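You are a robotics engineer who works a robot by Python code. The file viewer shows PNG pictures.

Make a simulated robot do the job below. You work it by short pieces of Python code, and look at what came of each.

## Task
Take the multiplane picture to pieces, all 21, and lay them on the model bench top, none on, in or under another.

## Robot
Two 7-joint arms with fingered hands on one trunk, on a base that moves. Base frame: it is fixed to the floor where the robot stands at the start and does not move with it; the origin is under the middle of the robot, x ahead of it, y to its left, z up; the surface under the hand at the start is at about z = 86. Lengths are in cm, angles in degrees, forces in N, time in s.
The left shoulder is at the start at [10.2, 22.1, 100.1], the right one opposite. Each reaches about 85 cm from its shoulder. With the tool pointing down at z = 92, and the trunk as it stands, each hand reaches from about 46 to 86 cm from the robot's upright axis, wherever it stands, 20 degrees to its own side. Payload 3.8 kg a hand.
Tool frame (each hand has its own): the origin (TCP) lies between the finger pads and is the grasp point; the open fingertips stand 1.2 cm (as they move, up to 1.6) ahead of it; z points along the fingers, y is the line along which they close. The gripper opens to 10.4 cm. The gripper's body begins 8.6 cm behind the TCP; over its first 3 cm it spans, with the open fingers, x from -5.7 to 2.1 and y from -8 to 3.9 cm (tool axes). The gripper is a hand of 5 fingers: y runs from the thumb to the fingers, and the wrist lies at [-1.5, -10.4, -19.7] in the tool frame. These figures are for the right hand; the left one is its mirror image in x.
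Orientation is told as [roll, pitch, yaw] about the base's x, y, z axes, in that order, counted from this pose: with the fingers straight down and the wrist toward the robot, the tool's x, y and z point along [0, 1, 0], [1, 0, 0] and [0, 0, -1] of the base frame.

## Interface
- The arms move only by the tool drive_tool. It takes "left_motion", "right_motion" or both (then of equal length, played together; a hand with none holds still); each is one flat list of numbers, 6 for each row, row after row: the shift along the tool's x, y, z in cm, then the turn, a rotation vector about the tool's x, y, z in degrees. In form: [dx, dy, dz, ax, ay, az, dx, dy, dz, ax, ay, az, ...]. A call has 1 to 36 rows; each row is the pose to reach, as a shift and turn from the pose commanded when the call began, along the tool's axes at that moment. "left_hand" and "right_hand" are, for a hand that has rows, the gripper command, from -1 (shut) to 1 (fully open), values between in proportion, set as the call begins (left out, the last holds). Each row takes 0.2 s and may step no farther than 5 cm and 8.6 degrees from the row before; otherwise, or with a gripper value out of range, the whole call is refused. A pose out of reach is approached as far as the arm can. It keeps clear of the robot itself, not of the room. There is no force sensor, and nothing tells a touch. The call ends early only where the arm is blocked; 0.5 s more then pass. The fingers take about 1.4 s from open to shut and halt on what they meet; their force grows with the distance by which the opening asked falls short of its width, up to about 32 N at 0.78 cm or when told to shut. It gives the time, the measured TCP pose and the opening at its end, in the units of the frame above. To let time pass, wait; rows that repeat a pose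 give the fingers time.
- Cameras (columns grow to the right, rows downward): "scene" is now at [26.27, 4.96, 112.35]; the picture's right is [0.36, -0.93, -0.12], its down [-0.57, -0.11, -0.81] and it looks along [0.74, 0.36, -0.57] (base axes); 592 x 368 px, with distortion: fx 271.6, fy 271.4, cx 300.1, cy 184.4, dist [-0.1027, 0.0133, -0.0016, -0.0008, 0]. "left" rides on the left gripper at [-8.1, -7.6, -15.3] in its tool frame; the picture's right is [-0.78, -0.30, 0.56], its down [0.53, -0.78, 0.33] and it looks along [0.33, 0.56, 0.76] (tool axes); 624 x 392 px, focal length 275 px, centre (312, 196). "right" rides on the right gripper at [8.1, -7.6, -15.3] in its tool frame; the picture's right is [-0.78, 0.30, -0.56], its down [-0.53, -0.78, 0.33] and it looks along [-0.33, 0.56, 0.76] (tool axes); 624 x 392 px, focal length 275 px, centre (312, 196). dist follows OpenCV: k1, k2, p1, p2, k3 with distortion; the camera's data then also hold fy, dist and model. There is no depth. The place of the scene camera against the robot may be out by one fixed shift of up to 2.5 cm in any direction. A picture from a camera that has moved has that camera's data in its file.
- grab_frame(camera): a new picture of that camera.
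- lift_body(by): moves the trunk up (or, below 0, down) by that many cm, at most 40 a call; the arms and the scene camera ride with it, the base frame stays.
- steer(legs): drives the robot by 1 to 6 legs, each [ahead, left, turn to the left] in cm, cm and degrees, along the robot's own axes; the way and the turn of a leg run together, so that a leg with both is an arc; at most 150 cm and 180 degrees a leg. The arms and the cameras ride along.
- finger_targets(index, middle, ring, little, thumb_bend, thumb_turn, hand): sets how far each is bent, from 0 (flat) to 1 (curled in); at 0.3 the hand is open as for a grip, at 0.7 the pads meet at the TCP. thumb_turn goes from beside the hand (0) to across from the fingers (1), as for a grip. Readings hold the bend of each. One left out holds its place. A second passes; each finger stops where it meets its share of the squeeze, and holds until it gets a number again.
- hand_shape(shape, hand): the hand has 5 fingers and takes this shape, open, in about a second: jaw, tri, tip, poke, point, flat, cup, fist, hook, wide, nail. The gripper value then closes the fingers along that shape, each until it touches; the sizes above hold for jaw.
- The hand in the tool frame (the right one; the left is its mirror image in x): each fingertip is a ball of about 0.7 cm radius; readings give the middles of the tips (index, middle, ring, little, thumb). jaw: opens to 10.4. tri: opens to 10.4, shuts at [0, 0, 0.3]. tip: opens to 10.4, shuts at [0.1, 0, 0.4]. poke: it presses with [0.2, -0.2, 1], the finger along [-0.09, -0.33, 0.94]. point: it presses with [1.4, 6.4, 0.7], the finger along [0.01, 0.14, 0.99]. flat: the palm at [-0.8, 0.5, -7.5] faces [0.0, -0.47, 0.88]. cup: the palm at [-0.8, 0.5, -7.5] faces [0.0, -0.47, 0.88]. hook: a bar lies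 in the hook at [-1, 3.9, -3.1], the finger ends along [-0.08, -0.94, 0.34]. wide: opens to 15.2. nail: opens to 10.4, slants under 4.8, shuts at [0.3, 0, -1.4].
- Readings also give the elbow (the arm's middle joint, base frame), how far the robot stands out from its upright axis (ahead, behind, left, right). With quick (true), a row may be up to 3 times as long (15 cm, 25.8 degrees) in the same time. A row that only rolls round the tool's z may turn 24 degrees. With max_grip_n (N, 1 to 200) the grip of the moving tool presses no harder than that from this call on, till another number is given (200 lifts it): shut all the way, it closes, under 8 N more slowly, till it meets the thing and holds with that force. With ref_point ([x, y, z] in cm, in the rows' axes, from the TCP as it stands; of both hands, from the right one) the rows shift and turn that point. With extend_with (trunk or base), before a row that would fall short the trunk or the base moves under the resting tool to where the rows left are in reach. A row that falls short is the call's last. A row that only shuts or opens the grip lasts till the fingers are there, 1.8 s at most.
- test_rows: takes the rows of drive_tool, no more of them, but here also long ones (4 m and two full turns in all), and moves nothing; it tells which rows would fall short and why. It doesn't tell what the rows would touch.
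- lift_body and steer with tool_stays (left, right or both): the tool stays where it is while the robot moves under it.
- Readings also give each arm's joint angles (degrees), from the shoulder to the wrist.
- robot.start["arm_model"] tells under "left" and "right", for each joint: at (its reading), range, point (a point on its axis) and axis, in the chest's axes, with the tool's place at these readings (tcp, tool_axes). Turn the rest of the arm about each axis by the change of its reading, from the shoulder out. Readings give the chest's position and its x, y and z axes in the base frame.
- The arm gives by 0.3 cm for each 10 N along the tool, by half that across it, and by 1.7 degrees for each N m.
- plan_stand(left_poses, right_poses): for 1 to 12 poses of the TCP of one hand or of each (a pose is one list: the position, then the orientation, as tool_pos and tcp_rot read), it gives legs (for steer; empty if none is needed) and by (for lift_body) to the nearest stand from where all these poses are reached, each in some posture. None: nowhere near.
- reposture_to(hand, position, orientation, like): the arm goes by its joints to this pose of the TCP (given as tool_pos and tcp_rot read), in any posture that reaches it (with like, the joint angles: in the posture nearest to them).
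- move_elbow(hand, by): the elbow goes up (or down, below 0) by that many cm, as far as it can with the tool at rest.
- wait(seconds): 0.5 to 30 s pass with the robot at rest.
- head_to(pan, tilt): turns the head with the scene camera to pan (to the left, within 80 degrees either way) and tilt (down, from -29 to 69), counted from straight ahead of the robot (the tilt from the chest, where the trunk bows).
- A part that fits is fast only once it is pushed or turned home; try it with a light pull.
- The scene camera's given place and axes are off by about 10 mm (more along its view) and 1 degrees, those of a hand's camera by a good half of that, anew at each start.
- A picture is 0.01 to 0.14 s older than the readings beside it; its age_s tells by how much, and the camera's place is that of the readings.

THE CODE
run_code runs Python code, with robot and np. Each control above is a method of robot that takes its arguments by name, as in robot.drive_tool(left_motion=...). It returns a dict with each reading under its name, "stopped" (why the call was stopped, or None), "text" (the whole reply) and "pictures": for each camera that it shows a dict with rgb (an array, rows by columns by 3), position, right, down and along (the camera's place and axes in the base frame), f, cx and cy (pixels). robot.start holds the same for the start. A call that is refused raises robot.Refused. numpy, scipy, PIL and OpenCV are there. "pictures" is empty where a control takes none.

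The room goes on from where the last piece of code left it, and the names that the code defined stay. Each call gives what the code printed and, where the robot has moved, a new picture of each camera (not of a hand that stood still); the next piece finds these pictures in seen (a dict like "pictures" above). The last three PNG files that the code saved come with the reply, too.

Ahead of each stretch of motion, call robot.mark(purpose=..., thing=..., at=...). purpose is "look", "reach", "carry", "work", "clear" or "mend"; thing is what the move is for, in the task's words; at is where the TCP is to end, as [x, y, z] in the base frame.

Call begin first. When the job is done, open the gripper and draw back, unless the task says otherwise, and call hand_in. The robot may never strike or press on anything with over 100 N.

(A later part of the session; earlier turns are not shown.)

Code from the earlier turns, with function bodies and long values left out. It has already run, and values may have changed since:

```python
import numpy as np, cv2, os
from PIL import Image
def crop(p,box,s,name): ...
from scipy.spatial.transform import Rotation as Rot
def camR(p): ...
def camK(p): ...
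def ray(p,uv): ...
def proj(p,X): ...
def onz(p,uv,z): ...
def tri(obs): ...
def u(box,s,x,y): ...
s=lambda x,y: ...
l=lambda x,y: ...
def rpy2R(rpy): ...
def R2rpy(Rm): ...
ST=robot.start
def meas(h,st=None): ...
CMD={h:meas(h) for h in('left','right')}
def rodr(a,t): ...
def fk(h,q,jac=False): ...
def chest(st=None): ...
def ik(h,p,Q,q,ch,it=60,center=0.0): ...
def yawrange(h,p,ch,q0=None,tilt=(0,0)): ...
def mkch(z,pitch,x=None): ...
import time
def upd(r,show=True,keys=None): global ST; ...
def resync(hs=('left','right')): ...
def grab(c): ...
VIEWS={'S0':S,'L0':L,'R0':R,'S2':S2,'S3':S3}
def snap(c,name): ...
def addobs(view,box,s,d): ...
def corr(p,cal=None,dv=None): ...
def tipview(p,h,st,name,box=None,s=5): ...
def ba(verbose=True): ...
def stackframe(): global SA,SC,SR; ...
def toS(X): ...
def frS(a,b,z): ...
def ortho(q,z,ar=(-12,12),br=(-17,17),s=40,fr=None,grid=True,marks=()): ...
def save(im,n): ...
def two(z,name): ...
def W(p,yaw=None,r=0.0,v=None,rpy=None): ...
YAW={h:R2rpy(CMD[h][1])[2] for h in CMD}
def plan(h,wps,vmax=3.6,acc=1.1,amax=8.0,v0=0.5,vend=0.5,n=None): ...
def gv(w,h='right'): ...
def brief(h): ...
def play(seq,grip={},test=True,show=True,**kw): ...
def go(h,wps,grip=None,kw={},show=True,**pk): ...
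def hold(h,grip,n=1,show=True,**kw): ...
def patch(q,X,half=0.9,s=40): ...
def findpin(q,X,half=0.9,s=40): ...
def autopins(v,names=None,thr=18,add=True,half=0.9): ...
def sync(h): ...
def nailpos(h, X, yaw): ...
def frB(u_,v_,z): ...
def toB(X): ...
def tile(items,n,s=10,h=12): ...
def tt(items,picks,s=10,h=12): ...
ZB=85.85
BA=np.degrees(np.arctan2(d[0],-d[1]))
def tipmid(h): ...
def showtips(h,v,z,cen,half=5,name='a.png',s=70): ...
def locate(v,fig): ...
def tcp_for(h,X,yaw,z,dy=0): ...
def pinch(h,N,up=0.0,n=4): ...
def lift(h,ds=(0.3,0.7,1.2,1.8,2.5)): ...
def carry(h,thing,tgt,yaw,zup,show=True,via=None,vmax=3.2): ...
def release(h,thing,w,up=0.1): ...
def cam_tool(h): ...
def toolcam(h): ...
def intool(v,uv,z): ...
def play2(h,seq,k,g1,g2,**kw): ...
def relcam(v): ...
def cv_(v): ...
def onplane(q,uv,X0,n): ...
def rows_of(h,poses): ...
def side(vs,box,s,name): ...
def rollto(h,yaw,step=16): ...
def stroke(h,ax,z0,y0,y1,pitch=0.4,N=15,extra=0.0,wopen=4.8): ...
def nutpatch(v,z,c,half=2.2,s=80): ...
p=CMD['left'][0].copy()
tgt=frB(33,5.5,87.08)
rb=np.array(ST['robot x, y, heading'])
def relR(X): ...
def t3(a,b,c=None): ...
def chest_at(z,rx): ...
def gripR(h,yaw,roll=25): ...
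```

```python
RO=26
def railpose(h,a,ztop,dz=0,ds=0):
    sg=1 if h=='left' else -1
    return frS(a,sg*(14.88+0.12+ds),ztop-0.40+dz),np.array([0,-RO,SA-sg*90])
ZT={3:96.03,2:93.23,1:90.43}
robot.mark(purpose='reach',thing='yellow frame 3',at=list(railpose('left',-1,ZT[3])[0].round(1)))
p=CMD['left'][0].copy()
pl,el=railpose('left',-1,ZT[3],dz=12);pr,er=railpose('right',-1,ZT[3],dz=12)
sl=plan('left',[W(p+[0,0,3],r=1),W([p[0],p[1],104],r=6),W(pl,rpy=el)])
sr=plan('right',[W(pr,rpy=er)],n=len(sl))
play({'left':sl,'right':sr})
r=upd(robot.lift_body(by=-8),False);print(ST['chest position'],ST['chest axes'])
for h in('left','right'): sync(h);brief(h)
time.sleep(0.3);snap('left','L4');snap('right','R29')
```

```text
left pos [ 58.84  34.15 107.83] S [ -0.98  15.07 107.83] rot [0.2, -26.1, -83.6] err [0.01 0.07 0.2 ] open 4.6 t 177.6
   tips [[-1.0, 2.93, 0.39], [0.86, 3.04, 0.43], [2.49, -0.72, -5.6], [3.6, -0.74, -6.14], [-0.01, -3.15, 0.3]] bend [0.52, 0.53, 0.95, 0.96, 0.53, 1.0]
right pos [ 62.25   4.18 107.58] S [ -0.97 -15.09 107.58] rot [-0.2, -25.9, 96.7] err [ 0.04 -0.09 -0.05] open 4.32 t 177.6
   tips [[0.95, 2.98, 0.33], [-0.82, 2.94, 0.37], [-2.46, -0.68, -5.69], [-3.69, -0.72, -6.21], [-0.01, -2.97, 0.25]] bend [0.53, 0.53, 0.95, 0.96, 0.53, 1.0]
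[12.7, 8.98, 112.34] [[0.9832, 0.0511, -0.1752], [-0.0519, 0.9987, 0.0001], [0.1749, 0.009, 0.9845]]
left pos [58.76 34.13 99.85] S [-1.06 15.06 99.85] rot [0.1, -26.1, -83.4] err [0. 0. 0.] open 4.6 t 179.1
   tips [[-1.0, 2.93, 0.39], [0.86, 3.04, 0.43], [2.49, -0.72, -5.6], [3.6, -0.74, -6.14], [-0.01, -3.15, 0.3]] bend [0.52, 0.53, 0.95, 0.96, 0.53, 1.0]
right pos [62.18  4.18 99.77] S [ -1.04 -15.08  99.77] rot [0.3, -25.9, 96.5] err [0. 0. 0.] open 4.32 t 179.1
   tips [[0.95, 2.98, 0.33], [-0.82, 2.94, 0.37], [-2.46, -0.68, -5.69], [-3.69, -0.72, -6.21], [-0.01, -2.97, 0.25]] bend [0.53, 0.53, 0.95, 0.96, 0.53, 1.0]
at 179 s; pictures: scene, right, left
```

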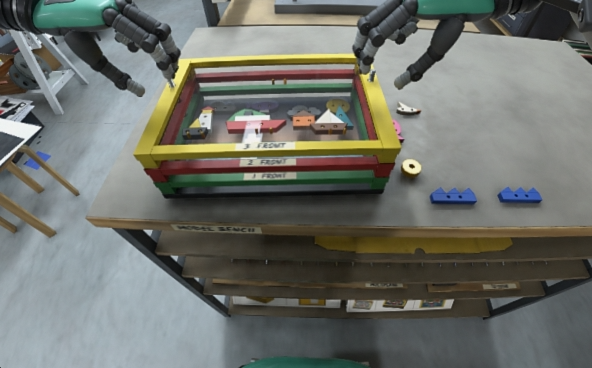

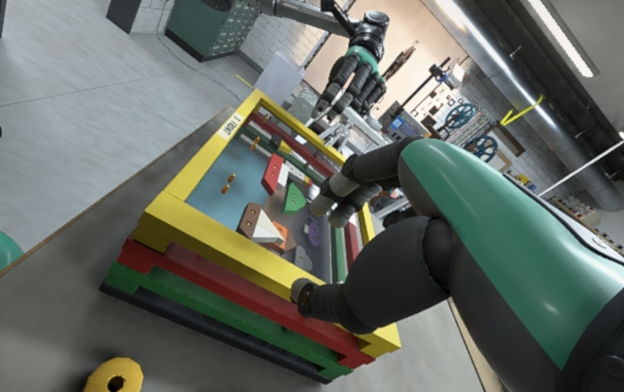

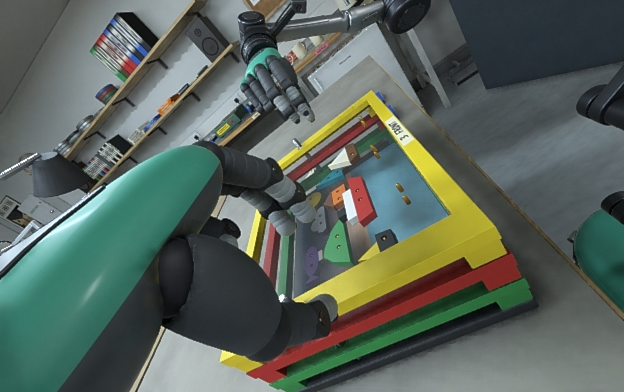

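```python
def drawframe(v,ztop,fr=None,s=2,box=None,extra=True):
    fr=fr or frS;q=cv_(v);im=cv2.resize(q['rgb'],None,fx=s,fy=s,interpolation=cv2.INTER_CUBIC)
    def poly(P_):
        P_=np.array(P_);X=np.concatenate([np.linspace(P_[i],P_[(i+1)%len(P_)],25) for i in range(len(P_))])
        ok=((X-q['position'])@q['along'])>1
        for w in (proj(q,X[ok])+.5)*s:
            if abs(w).max()<5000: cv2.circle(im,(int(w[0]),int(w[1])),1,(255,0,255),-1)
    for (A,B,z) in [(11,16,ztop),(9.6,13.78,ztop),(11,16,ztop-1.2)][:3 if extra else 2]:
        poly([fr(-A,-B,z),fr(-A,B,z),fr(A,B,z),fr(A,-B,z)])
    if box: im=im[box[1]*s:box[3]*s,box[0]*s:box[2]*s]
    return im
save(drawframe('L4',96.03,s=3,box=(200,70,560,392)),'a.png');save(drawframe('R29',96.03,s=3,box=(70,70,430,392)),'b.png')
```

```text
at 179 s; pictures: a.png, b.png
```

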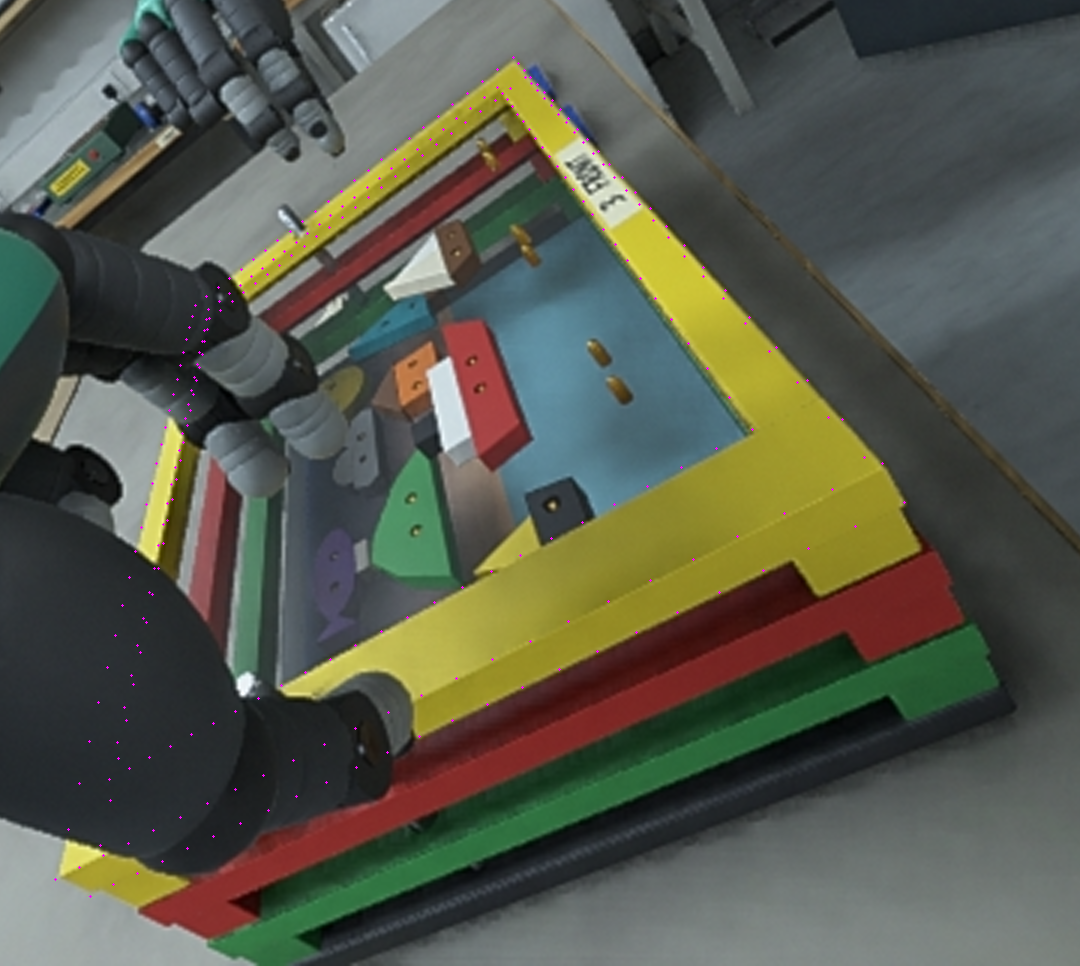

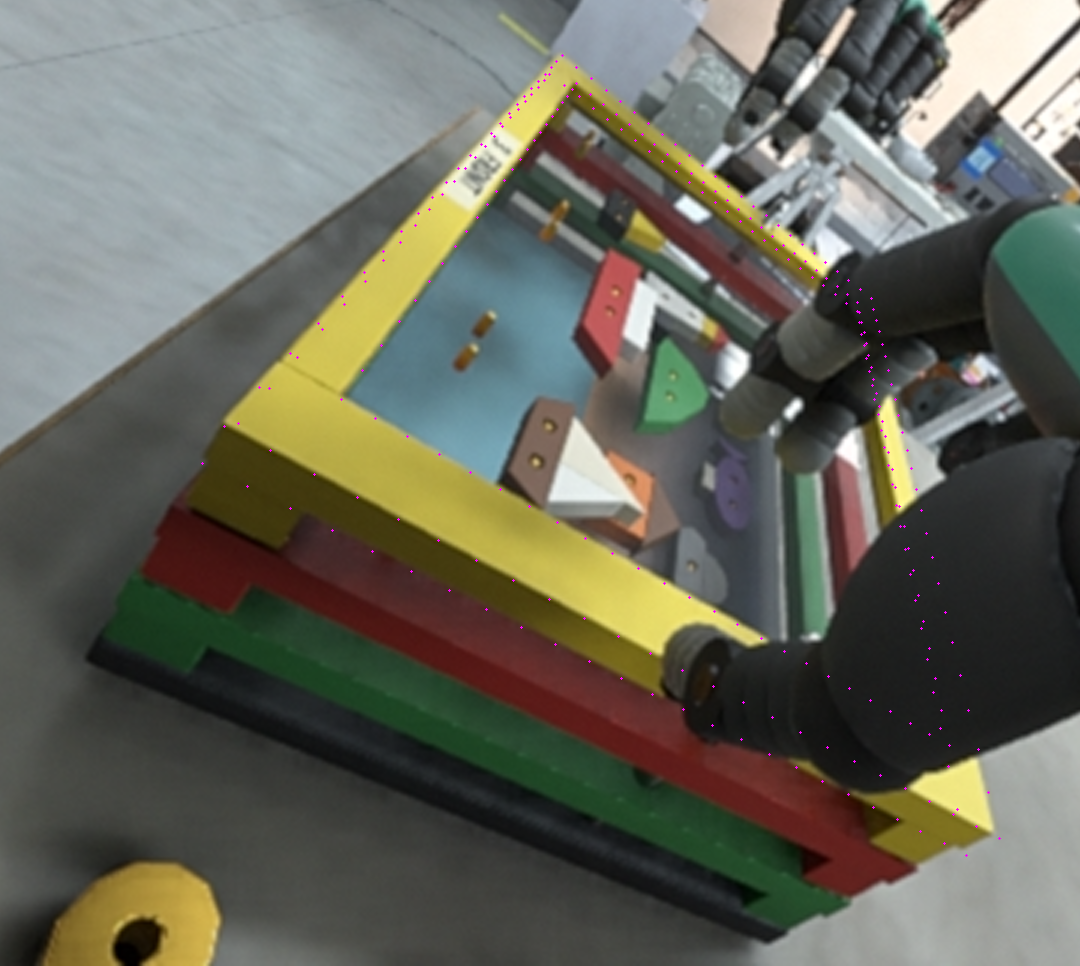

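```python
def both(wl,wr,grip={},kw={},**pk):
    sl=plan('left',wl,**pk);sr=plan('right',wr,**pk);n=max(len(sl),len(sr))
    return play({'left':plan('left',wl,n=n,**pk),'right':plan('right',wr,n=n,**pk)},grip,**kw)
def curE(h):
    e=R2rpy(CMD[h][1]);e[2]=YAW[h];return e
def holdboth(g,n=1,dz=0,**kw):
    return play({h:[(CMD[h][0]+[0,0,dz],curE(h))]*n for h in('left','right')},{h:g for h in('left','right')},test=False,**kw)
pl,el=railpose('left',-1,ZT[3]);pr,er=railpose('right',-1,ZT[3])
both([W(pl+[0,0,1],rpy=el,r=0.3),W(pl,v=0.6)],[W(pr+[0,0,1],rpy=er,r=0.3),W(pr,v=0.6)],vend=0.3)
robot.mark(purpose='work',thing='yellow frame 3',at=list((pl+[0,0,7.5]).round(1)))
holdboth(-1,max_grip_n=20)
time.sleep(0.3);snap('left','L5');snap('right','R30')
a=np.array(Image.fromarray(VIEWS['L5']['rgb']).crop((240,180,370,330)).resize((780,900),Image.BICUBIC));b=np.array(Image.fromarray(VIEWS['R30']['rgb']).crop((254,170,384,320)).resize((780,900),Image.BICUBIC));save(np.hstack([a,b]),'a.png')
crop(snap('scene','S14'),(100,30,460,210),4,'b.png')
```

```text
left pos [58.86 34.08 95.49] S [-0.97 15.   95.49] rot [0.2, -26.1, -83.4] err [ 0.03  0.   -0.14] open 4.6 t 180.4
   tips [[-1.0, 2.93, 0.39], [0.86, 3.04, 0.43], [2.49, -0.72, -5.6], [3.6, -0.74, -6.14], [-0.01, -3.15, 0.3]] bend [0.52, 0.53, 0.95, 0.96, 0.53, 1.0]
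right pos [62.17  4.26 95.53] S [ -1.04 -15.    95.53] rot [-0.2, -25.9, 96.7] err [-0.04 -0.01 -0.1 ] open 4.32 t 180.4
   tips [[0.95, 2.98, 0.33], [-0.82, 2.94, 0.37], [-2.46, -0.68, -5.69], [-3.69, -0.72, -6.21], [-0.01, -2.97, 0.25]] bend [0.53, 0.53, 0.95, 0.96, 0.53, 1.0]
left pos [58.86 34.08 95.48] S [-0.97 15.   95.48] rot [0.2, -26.2, -83.5] err [ 0.03  0.   -0.15] open 2.08 t 182.3
   tips [[-0.88, 1.56, 0.4], [0.96, 1.68, 0.29], [2.51, -0.68, -6.15], [3.61, -0.65, -6.63], [-0.02, -1.7, 0.23]] bend [0.63, 0.63, 0.99, 1.0, 0.62, 1.0]
right pos [62.14  4.21 95.56] S [ -1.08 -15.05  95.56] rot [-0.2, -26.0, 96.7] err [-0.07 -0.06 -0.07] open 1.81 t 182.3
   tips [[0.84, 1.6, 0.48], [-0.89, 1.67, 0.45], [-2.57, -0.73, -6.08], [-3.62, -0.84, -6.64], [0.02, -1.69, 0.25]] bend [0.62, 0.63, 0.99, 1.0, 0.62, 1.0]
at 182 s; pictures: scene, right, left, a.png, b.png
```

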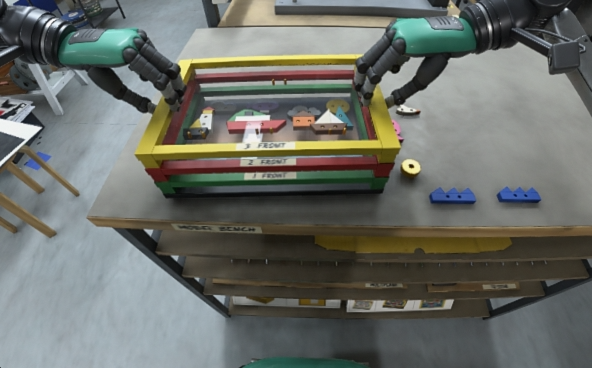

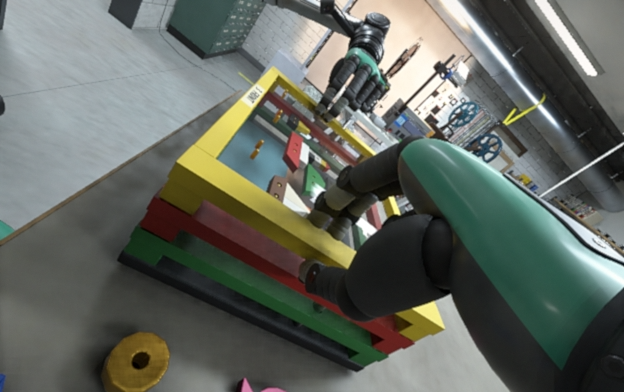

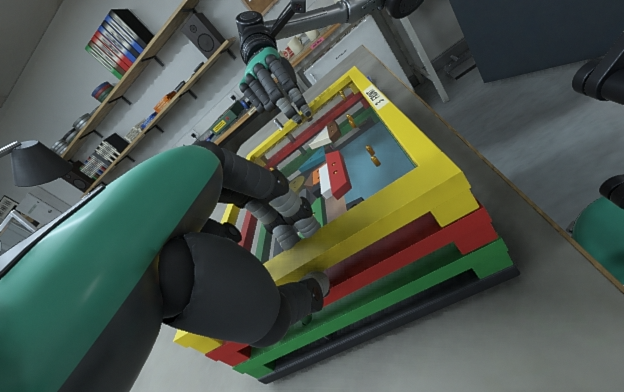

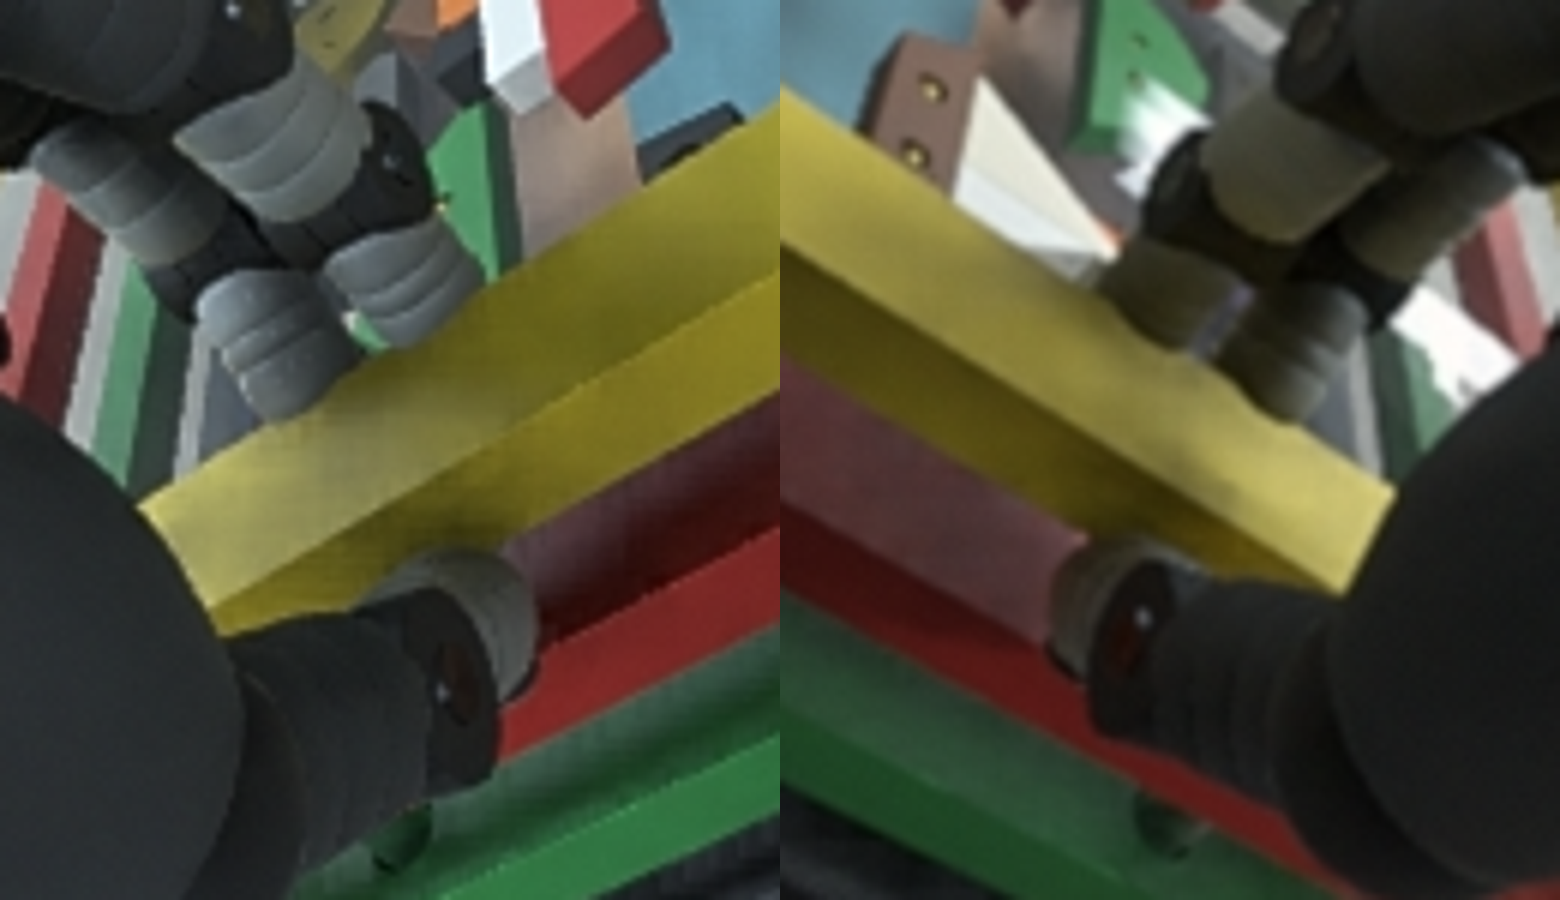

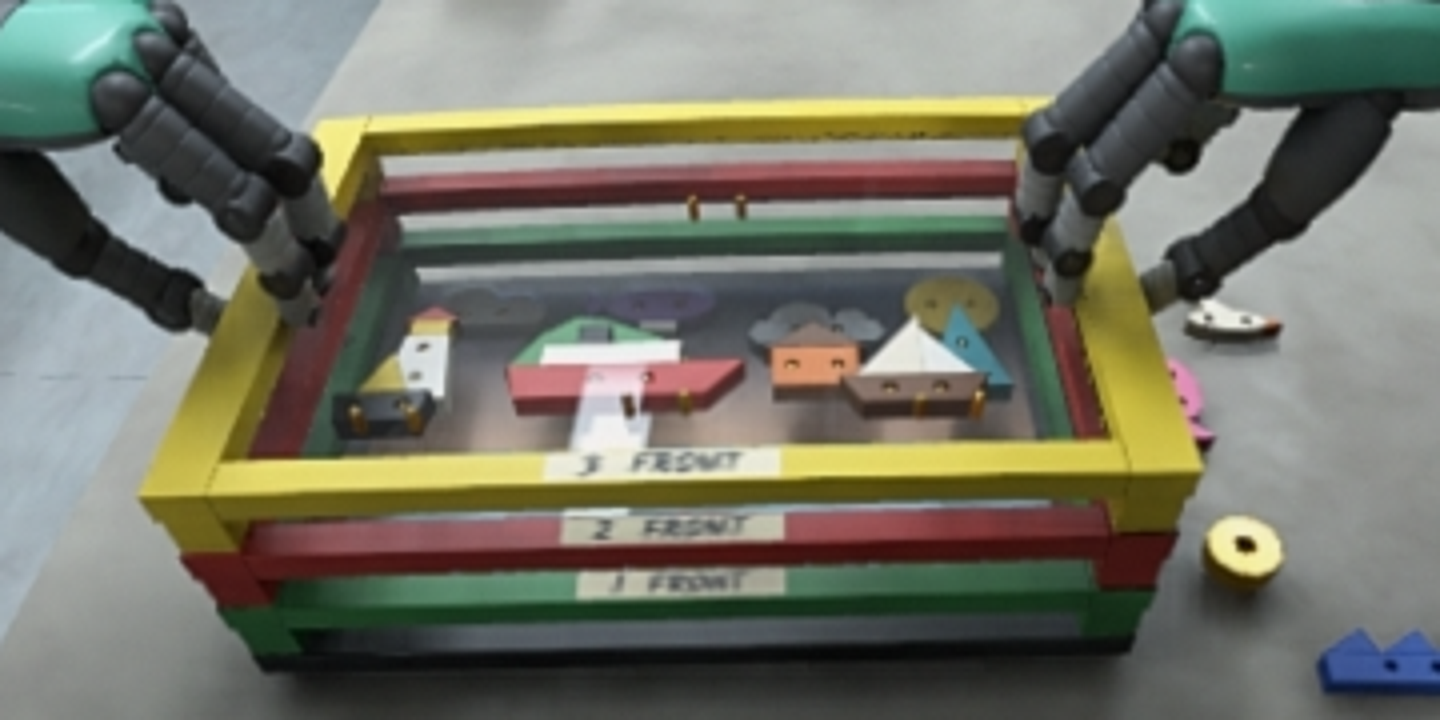

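```python
def liftboth(ds,**kw):
    return play({h:[(CMD[h][0]+[0,0,d],curE(h)) for d in ds] for h in('left','right')},**kw)
liftboth((0.2,0.5,0.9,1.3))
time.sleep(0.3);snap('left','L6');snap('right','R31')
def pair(l,r_,name):
    a=np.array(Image.fromarray(VIEWS[l]['rgb']).crop((160,60,530,392)).resize((740,664),Image.BICUBIC));b=np.array(Image.fromarray(VIEWS[r_]['rgb']).crop((94,60,464,392)).resize((740,664),Image.BICUBIC));save(np.hstack([a,b]),name)
pair('L6','R31','a.png');crop(snap('scene','S15'),(100,30,460,210),4,'b.png')
```

```text
left pos [58.83 34.12 96.8 ] S [-0.99 15.04 96.8 ] rot [0.2, -26.1, -83.5] err [ 0.    0.04 -0.13] open 2.1 t 183.5
   tips [[-0.78, 1.74, 0.45], [0.96, 1.68, 0.29], [2.48, -0.5, -6.54], [3.65, -0.47, -6.96], [-0.02, -1.7, 0.23]] bend [0.63, 0.63, 1.0, 1.0, 0.62, 1.0]
right pos [62.25  4.26 96.73] S [ -0.96 -15.01  96.73] rot [-0.1, -25.8, 96.7] err [ 0.04 -0.01 -0.2 ] open 1.75 t 183.5
   tips [[0.83, 1.66, 0.46], [-0.89, 1.67, 0.45], [-2.51, -0.51, -6.49], [-3.73, -0.62, -6.97], [0.02, -1.69, 0.25]] bend [0.62, 0.63, 1.0, 1.0, 0.62, 1.0]
at 184 s; pictures: scene, right, left, a.png, b.png
```

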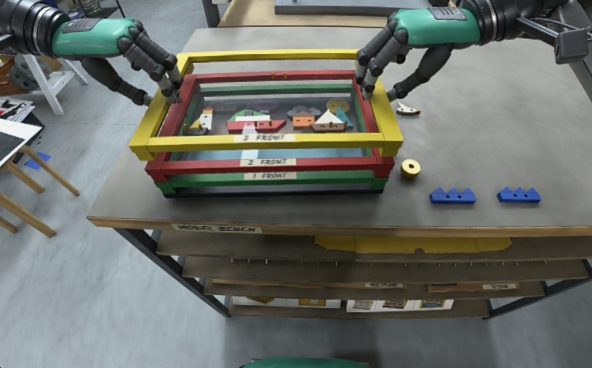

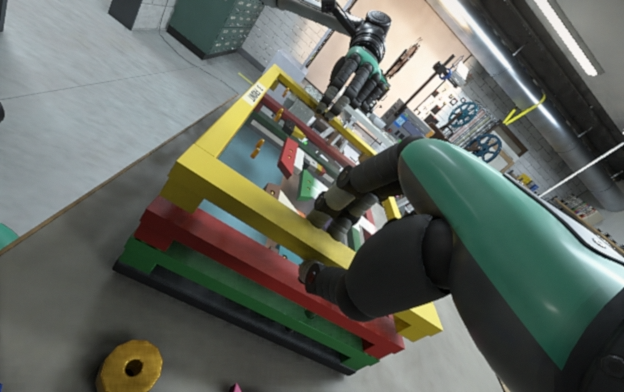

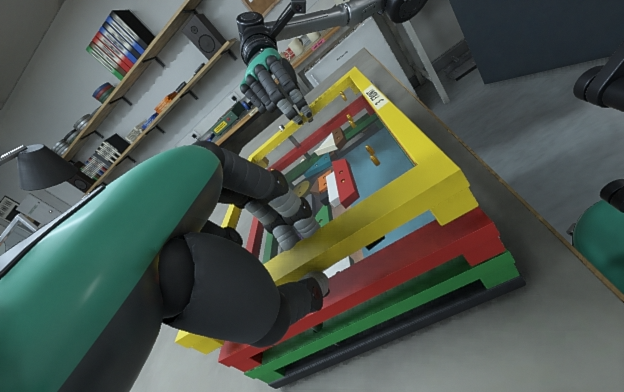

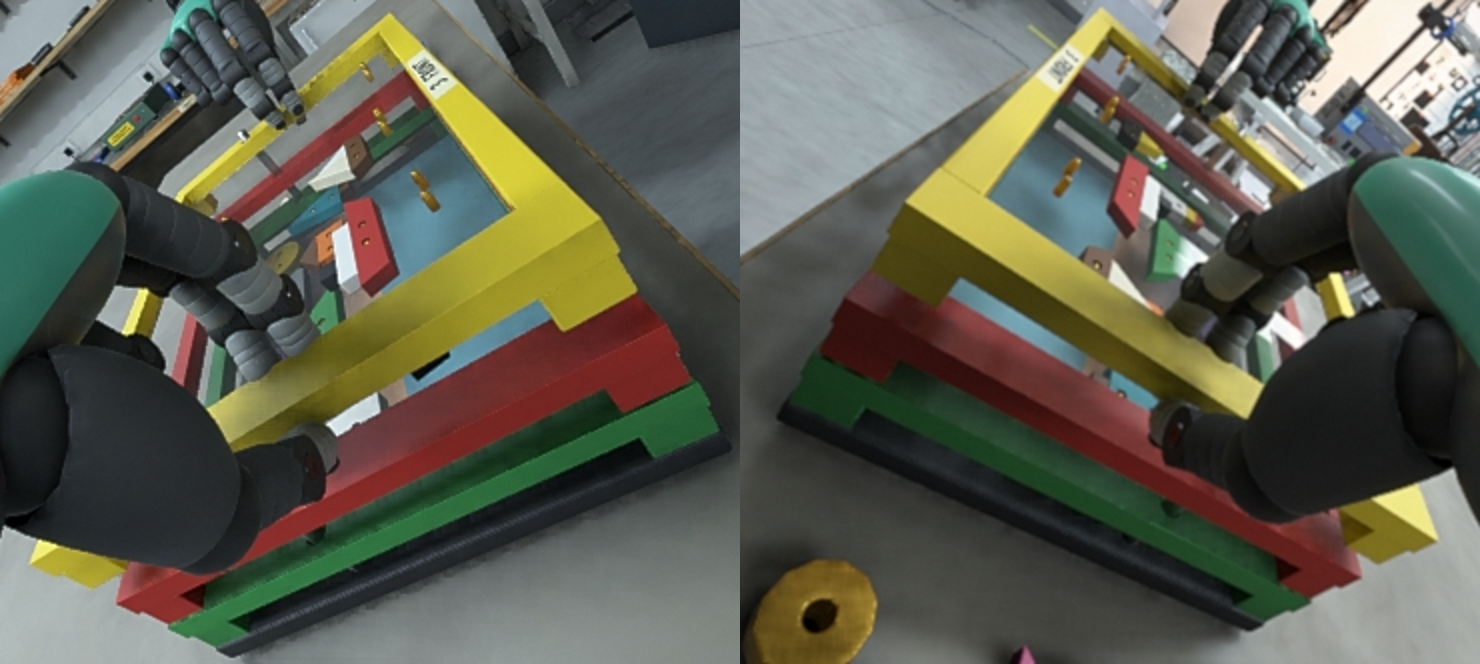

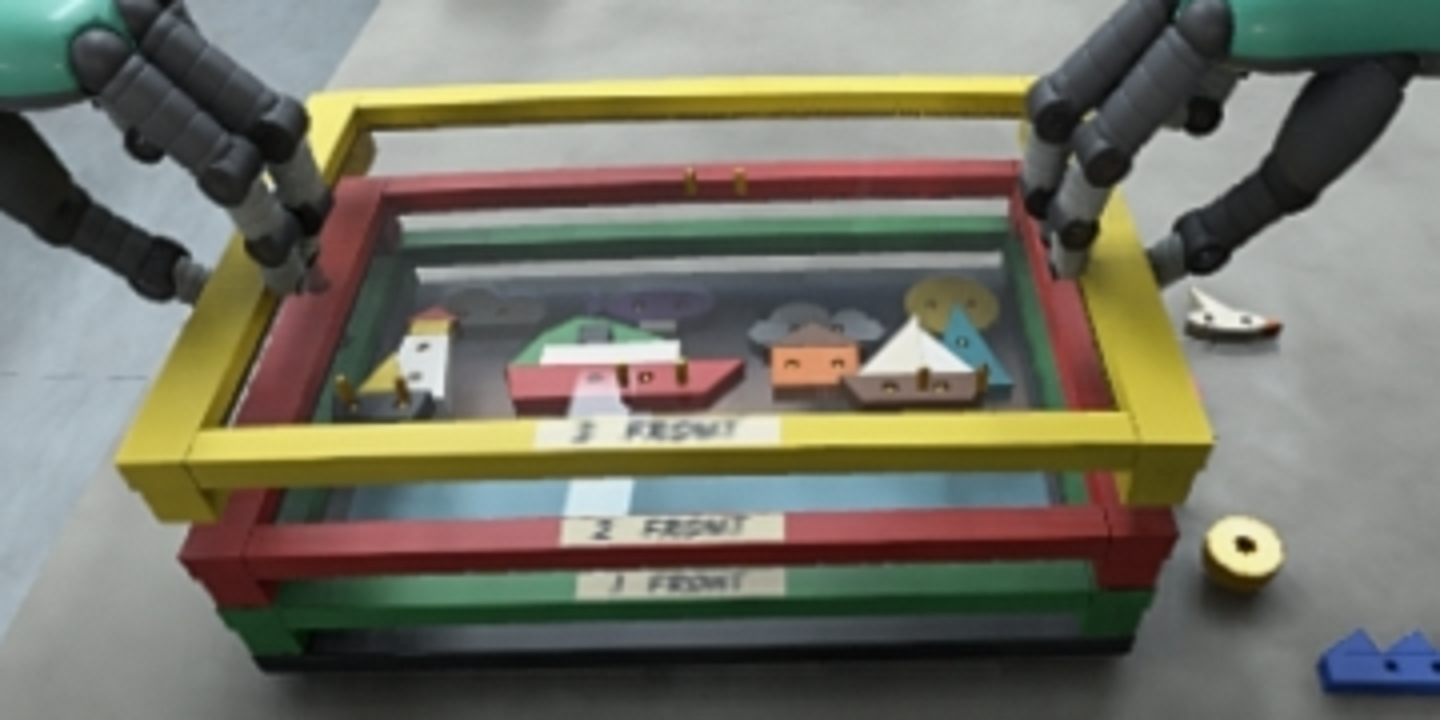

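```python
liftboth((0.5,1.1,1.8,2.7,3.8,4.9,5.7,6.1))
time.sleep(0.3);snap('left','L7');snap('right','R32');pair('L7','R32','a.png')
q=cv_('S2')
for uv in [(533,246),(591,318),(520,211),(510,190)]: X=onz(q,uv,0);print(uv,X,toB(X))
print(ST['stands out'],ST['right_elbow'],ST['left_elbow'])
Image.fromarray(VIEWS['R27']['rgb']).resize((1248,784),Image.BICUBIC).save('b.png')
q=cv_('R27')
for uv in [(364,36),(390,0),(480,172),(624,110)]: X=onz(q,uv,0);print(uv,X,toB(X))
```

```text
left pos [ 58.99  34.03 102.93] S [ -0.84  14.94 102.93] rot [0.0, -26.1, -83.9] err [ 0.16 -0.05 -0.1 ] open 2.1 t 185.9
   tips [[-0.78, 1.74, 0.45], [0.96, 1.68, 0.29], [2.48, -0.5, -6.54], [3.65, -0.47, -6.96], [-0.02, -1.7, 0.23]] bend [0.63, 0.63, 1.0, 1.0, 0.62, 1.0]
right pos [ 62.14   4.22 102.72] S [ -1.08 -15.04 102.72] rot [-0.1, -25.9, 96.6] err [-0.07 -0.05 -0.31] open 1.75 t 185.9
   tips [[0.83, 1.66, 0.46], [-0.89, 1.67, 0.45], [-2.51, -0.51, -6.49], [-3.73, -0.62, -6.97], [0.02, -1.69, 0.25]] bend [0.62, 0.63, 1.0, 1.0, 0.62, 1.0]
(533, 246) [  93.63 -162.28    0.  ] [ 36.63 210.52]
(591, 318) [  44.6  -159.71    0.  ] [-12.17 205.05]
(520, 211) [ 123.75 -177.43    0.  ] [ 65.79 227.43]
(510, 190) [ 146.34 -187.07    0.  ] [ 87.77 238.39]
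[59.3, 38.0, 53.0, 45.1] [40.53, -27.16, 99.55] [28.89, 55.41, 102.13]
(364, 36) [ -29.14 -234.9     0.  ] [-90.23 275.74]
(390, 0) [ -67.92 -338.31    0.  ] [-135.08  376.67]
(480, 172) [-193.93 -160.98   -0.  ] [-250.36  192.19]
(624, 110) [-4608.05 -3034.48     0.  ] [-4826.98  2799.1 ]
at 186 s; pictures: scene, right, left, a.png, b.png
```

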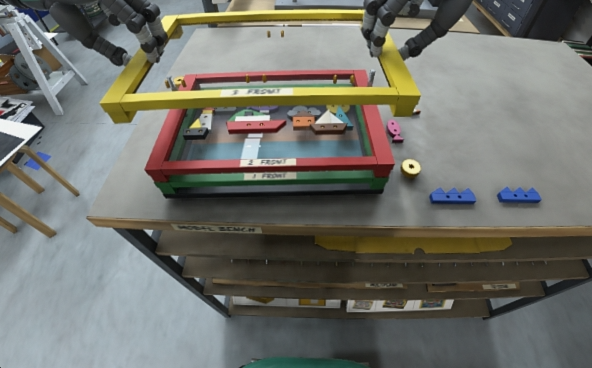

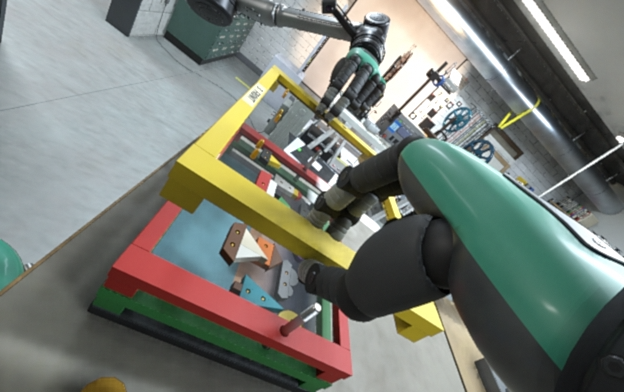

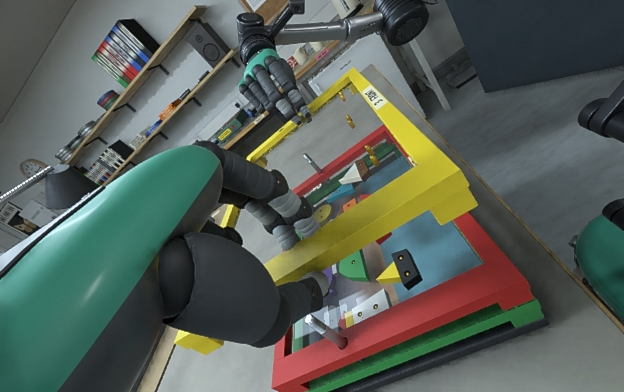

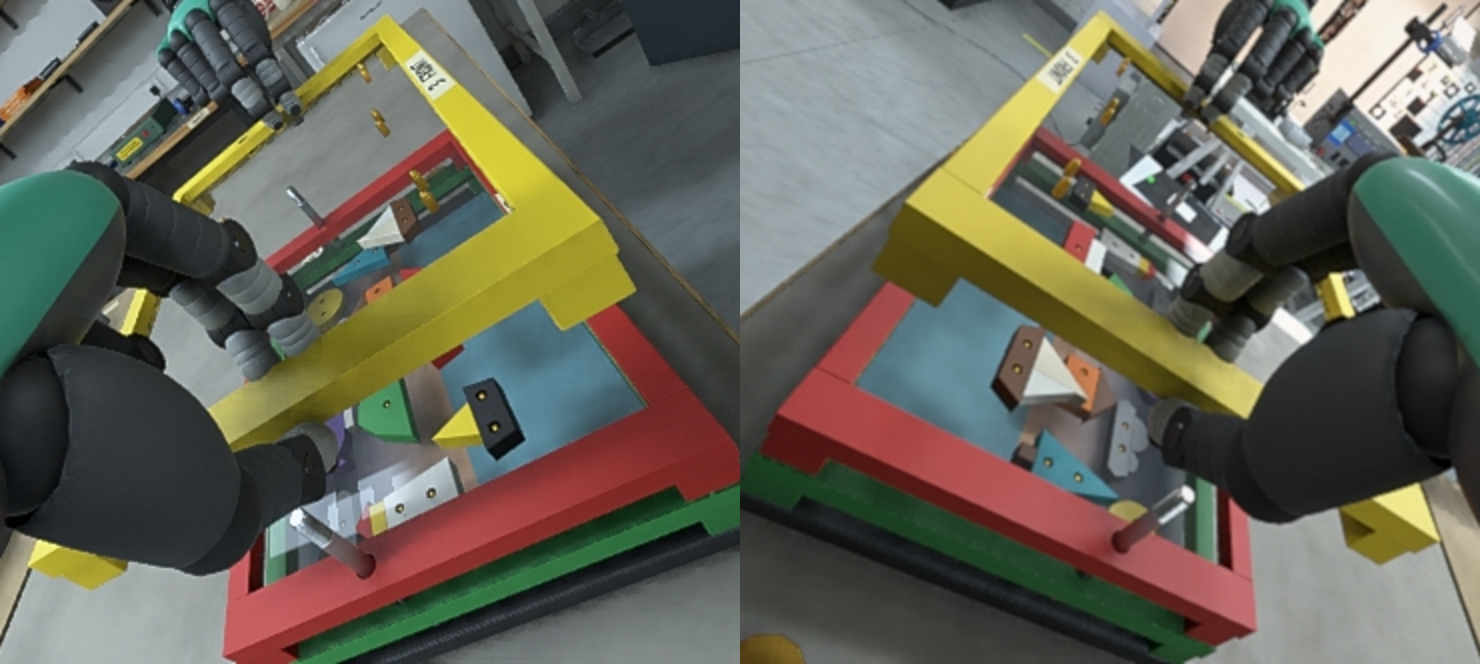

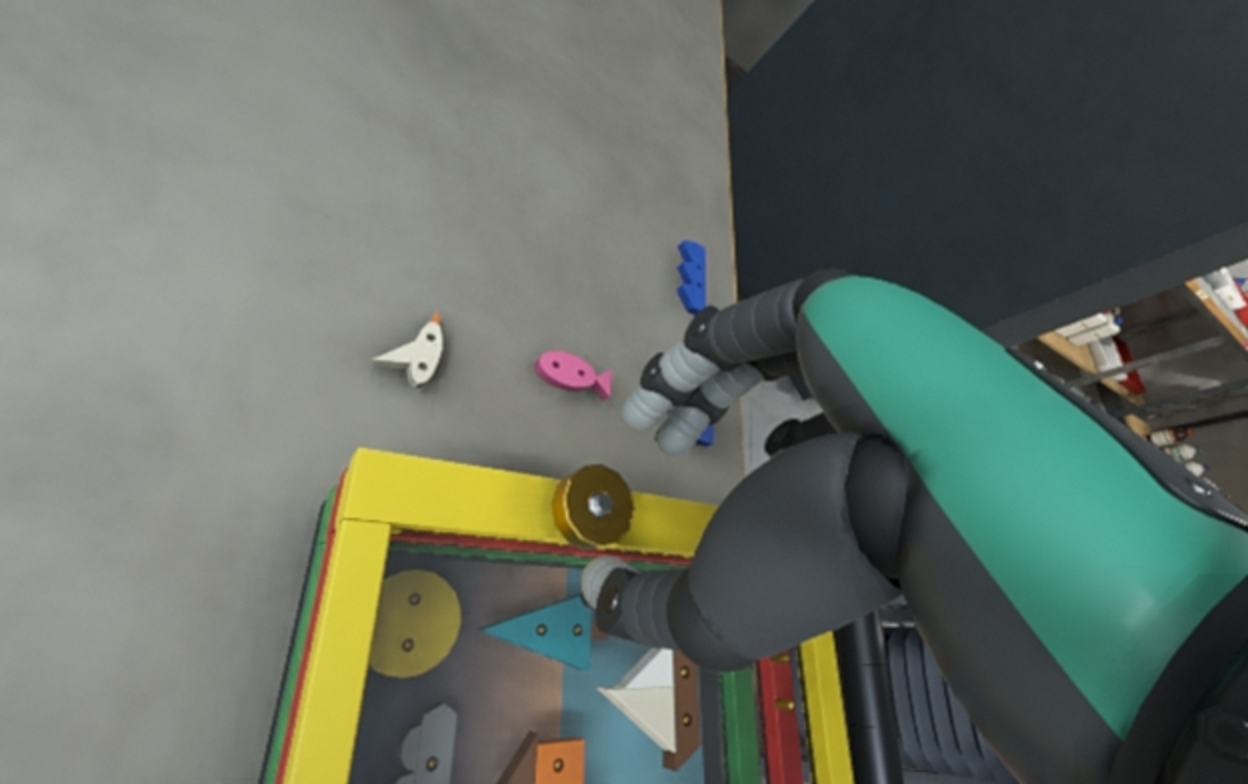

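```python
def legto(u_,v_,head=None):
    rb=np.array(ST['robot x, y, heading']);T=frB(u_,v_,0)[:2]-rb[:2];head=BA if head is None else head
    dth=head-rb[2];a=np.radians(rb[2]+dth/2)
    return [float(round(T[0]*np.cos(a)+T[1]*np.sin(a),2)),float(round(-T[0]*np.sin(a)+T[1]*np.cos(a),2)),float(round(dth,2))]
def rbpose():
    rb=np.array(ST['robot x, y, heading']);return np.array([rb[0],rb[1],0]),Rot.from_euler('z',rb[2],degrees=True).as_matrix(),rb[2]
def drive(u_,v_,head=None):
    t0,R0_,h0=rbpose();leg=legto(u_,v_,head);print('leg',leg)
    r=upd(robot.steer(legs=[leg]),False)
    for h in('left','right'): sync(h)
    print('robot',ST['robot x, y, heading'],toB(ST['robot x, y, heading'][:2]),'stopped',r['stopped'])
    for h in('left','right'): brief(h)
robot.mark(purpose='carry',thing='yellow frame 3',at=list(frB(35.4,77.5,88.3).round(1)))
drive(-27,93.5)
time.sleep(0.3);snap('left','L8');snap('right','R33');snap('scene','S16');pair('L8','R33','a.png')
```

```text
leg [9.14, -58.92, 0.5]
robot [23.18, -49.98, 3.2] [-27.05  94.24] stopped None
left pos [ 71.09 -24.41 102.89] S [  4.59 -44.5  102.89] rot [0.2, -26.1, -83.4] err [0. 0. 0.] open 2.11 t 189.7
   tips [[-0.78, 1.74, 0.45], [0.96, 1.68, 0.29], [2.49, -0.39, -6.47], [3.65, -0.47, -6.96], [-0.02, -1.7, 0.23]] bend [0.63, 0.63, 1.0, 1.0, 0.61, 1.0]
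right pos [ 74.74 -54.1  102.87] S [  4.87 -74.41 102.87] rot [-0.4, -26.0, 97.2] err [0. 0. 0.] open 1.72 t 189.7
   tips [[0.83, 1.66, 0.46], [-0.87, 1.62, 0.3], [-2.55, -0.38, -6.5], [-3.73, -0.62, -6.97], [0.02, -1.69, 0.25]] bend [0.63, 0.63, 1.0, 1.0, 0.62, 1.0]
at 190 s; pictures: scene, right, left, a.png
```

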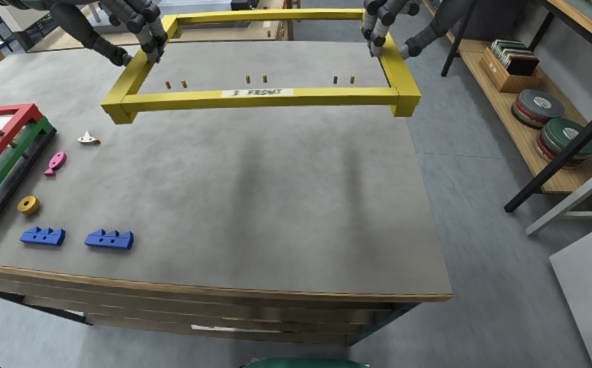

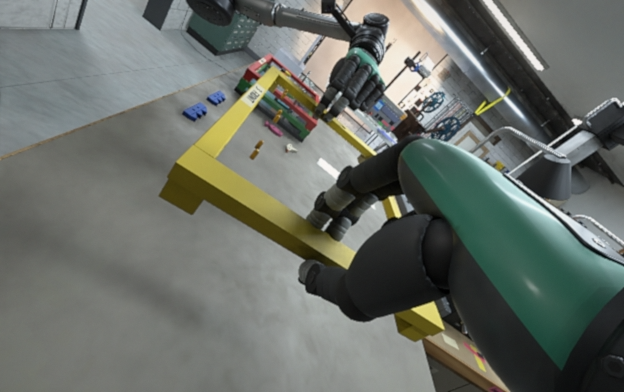

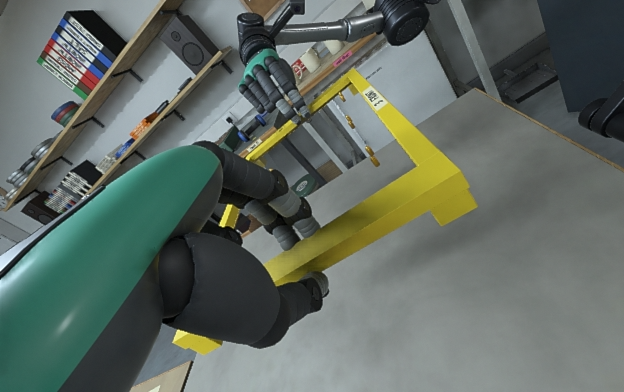

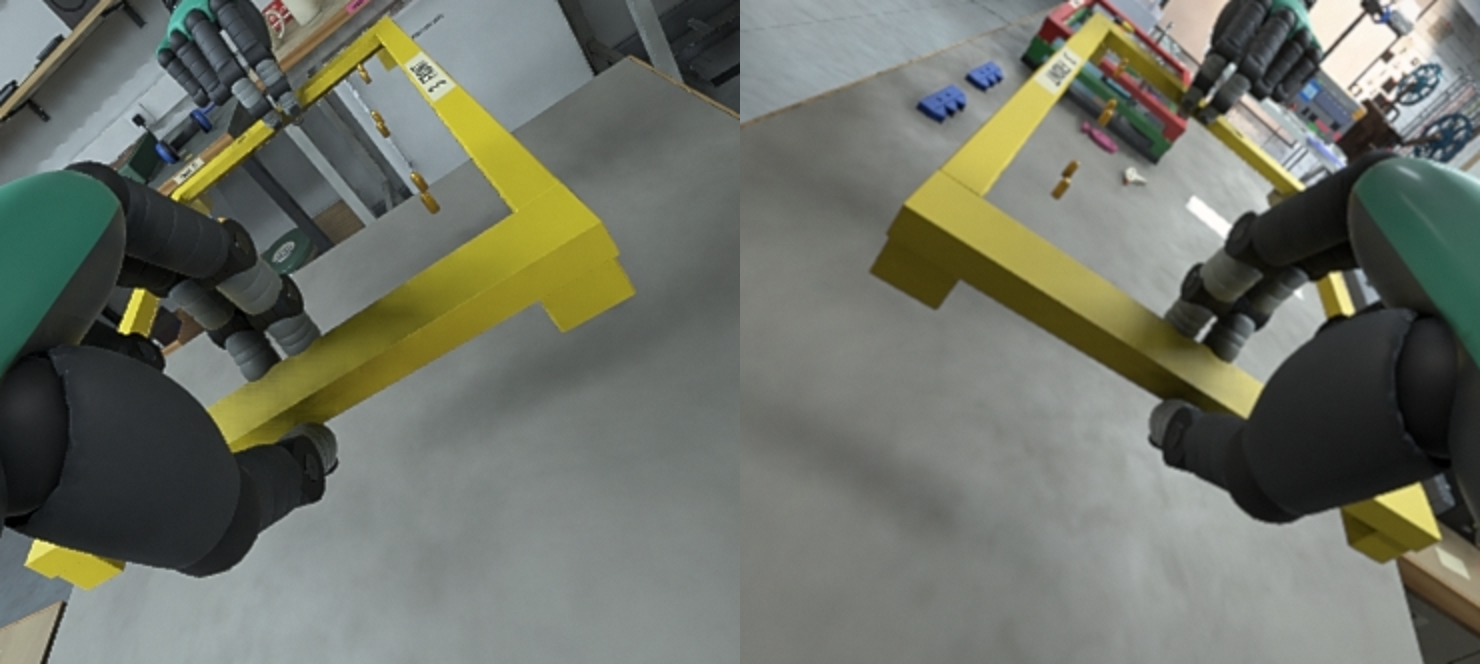

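```python
q=cv_('S16')
for uv in [(452,295.5),(426,190),(412,130),(200,288),(20,269.5)]: print('scene',toB(onz(q,uv,ZB)))
q=cv_('L8')
for uv in [(475,88),(418,126),(624,166)]: print('left',toB(onz(q,uv,ZB)))
q=cv_('R33')
for uv in [(421,340),(436,391),(0,158)]: print('right',toB(onz(q,uv,ZB)))
def orthoB(v,z,ur,vr,s=12):
    return ortho(cv_(v),z,ur,(-vr[1],-vr[0]),s,fr=lambda a,b,z_:frB(a,-b,z_))
save(orthoB('S16',ZB+0.5,(-3,65),(35,115),14),'a.png')
print(toB(ST['left_tool_pos']),toB(ST['right_tool_pos']))
```

```text
scene [ -0.2  109.99]
scene [ 15.33 110.1 ]
scene [ 28.56 110.7 ]
scene [-0.21 79.62]
scene [-0.19 53.15]
left [  0.02 109.8 ]
left [ 10.78 109.49]
left [-0.32 81.98]
right [62.06 83.59]
right [62.45 91.94]
right [-0.04 94.33]
[22.29 71.56] [ 24.17 101.41]
at 190 s; pictures: a.png
```

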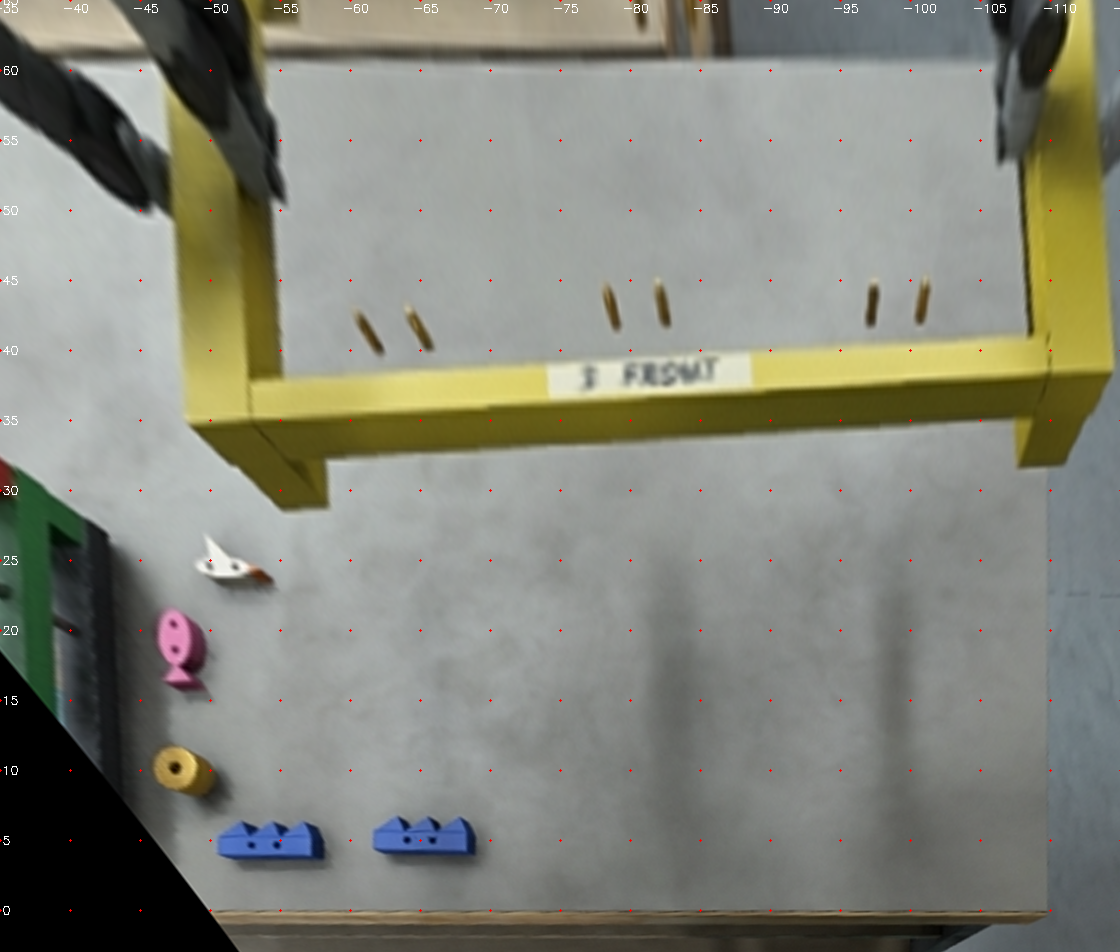

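```python
save(np.hstack([orthoB(v,ZB+0.9,(2,30),(42,60),18) for v in('N4','N7','N8','R28')]),'a.png')
```

```text
at 190 s; pictures: a.png
```

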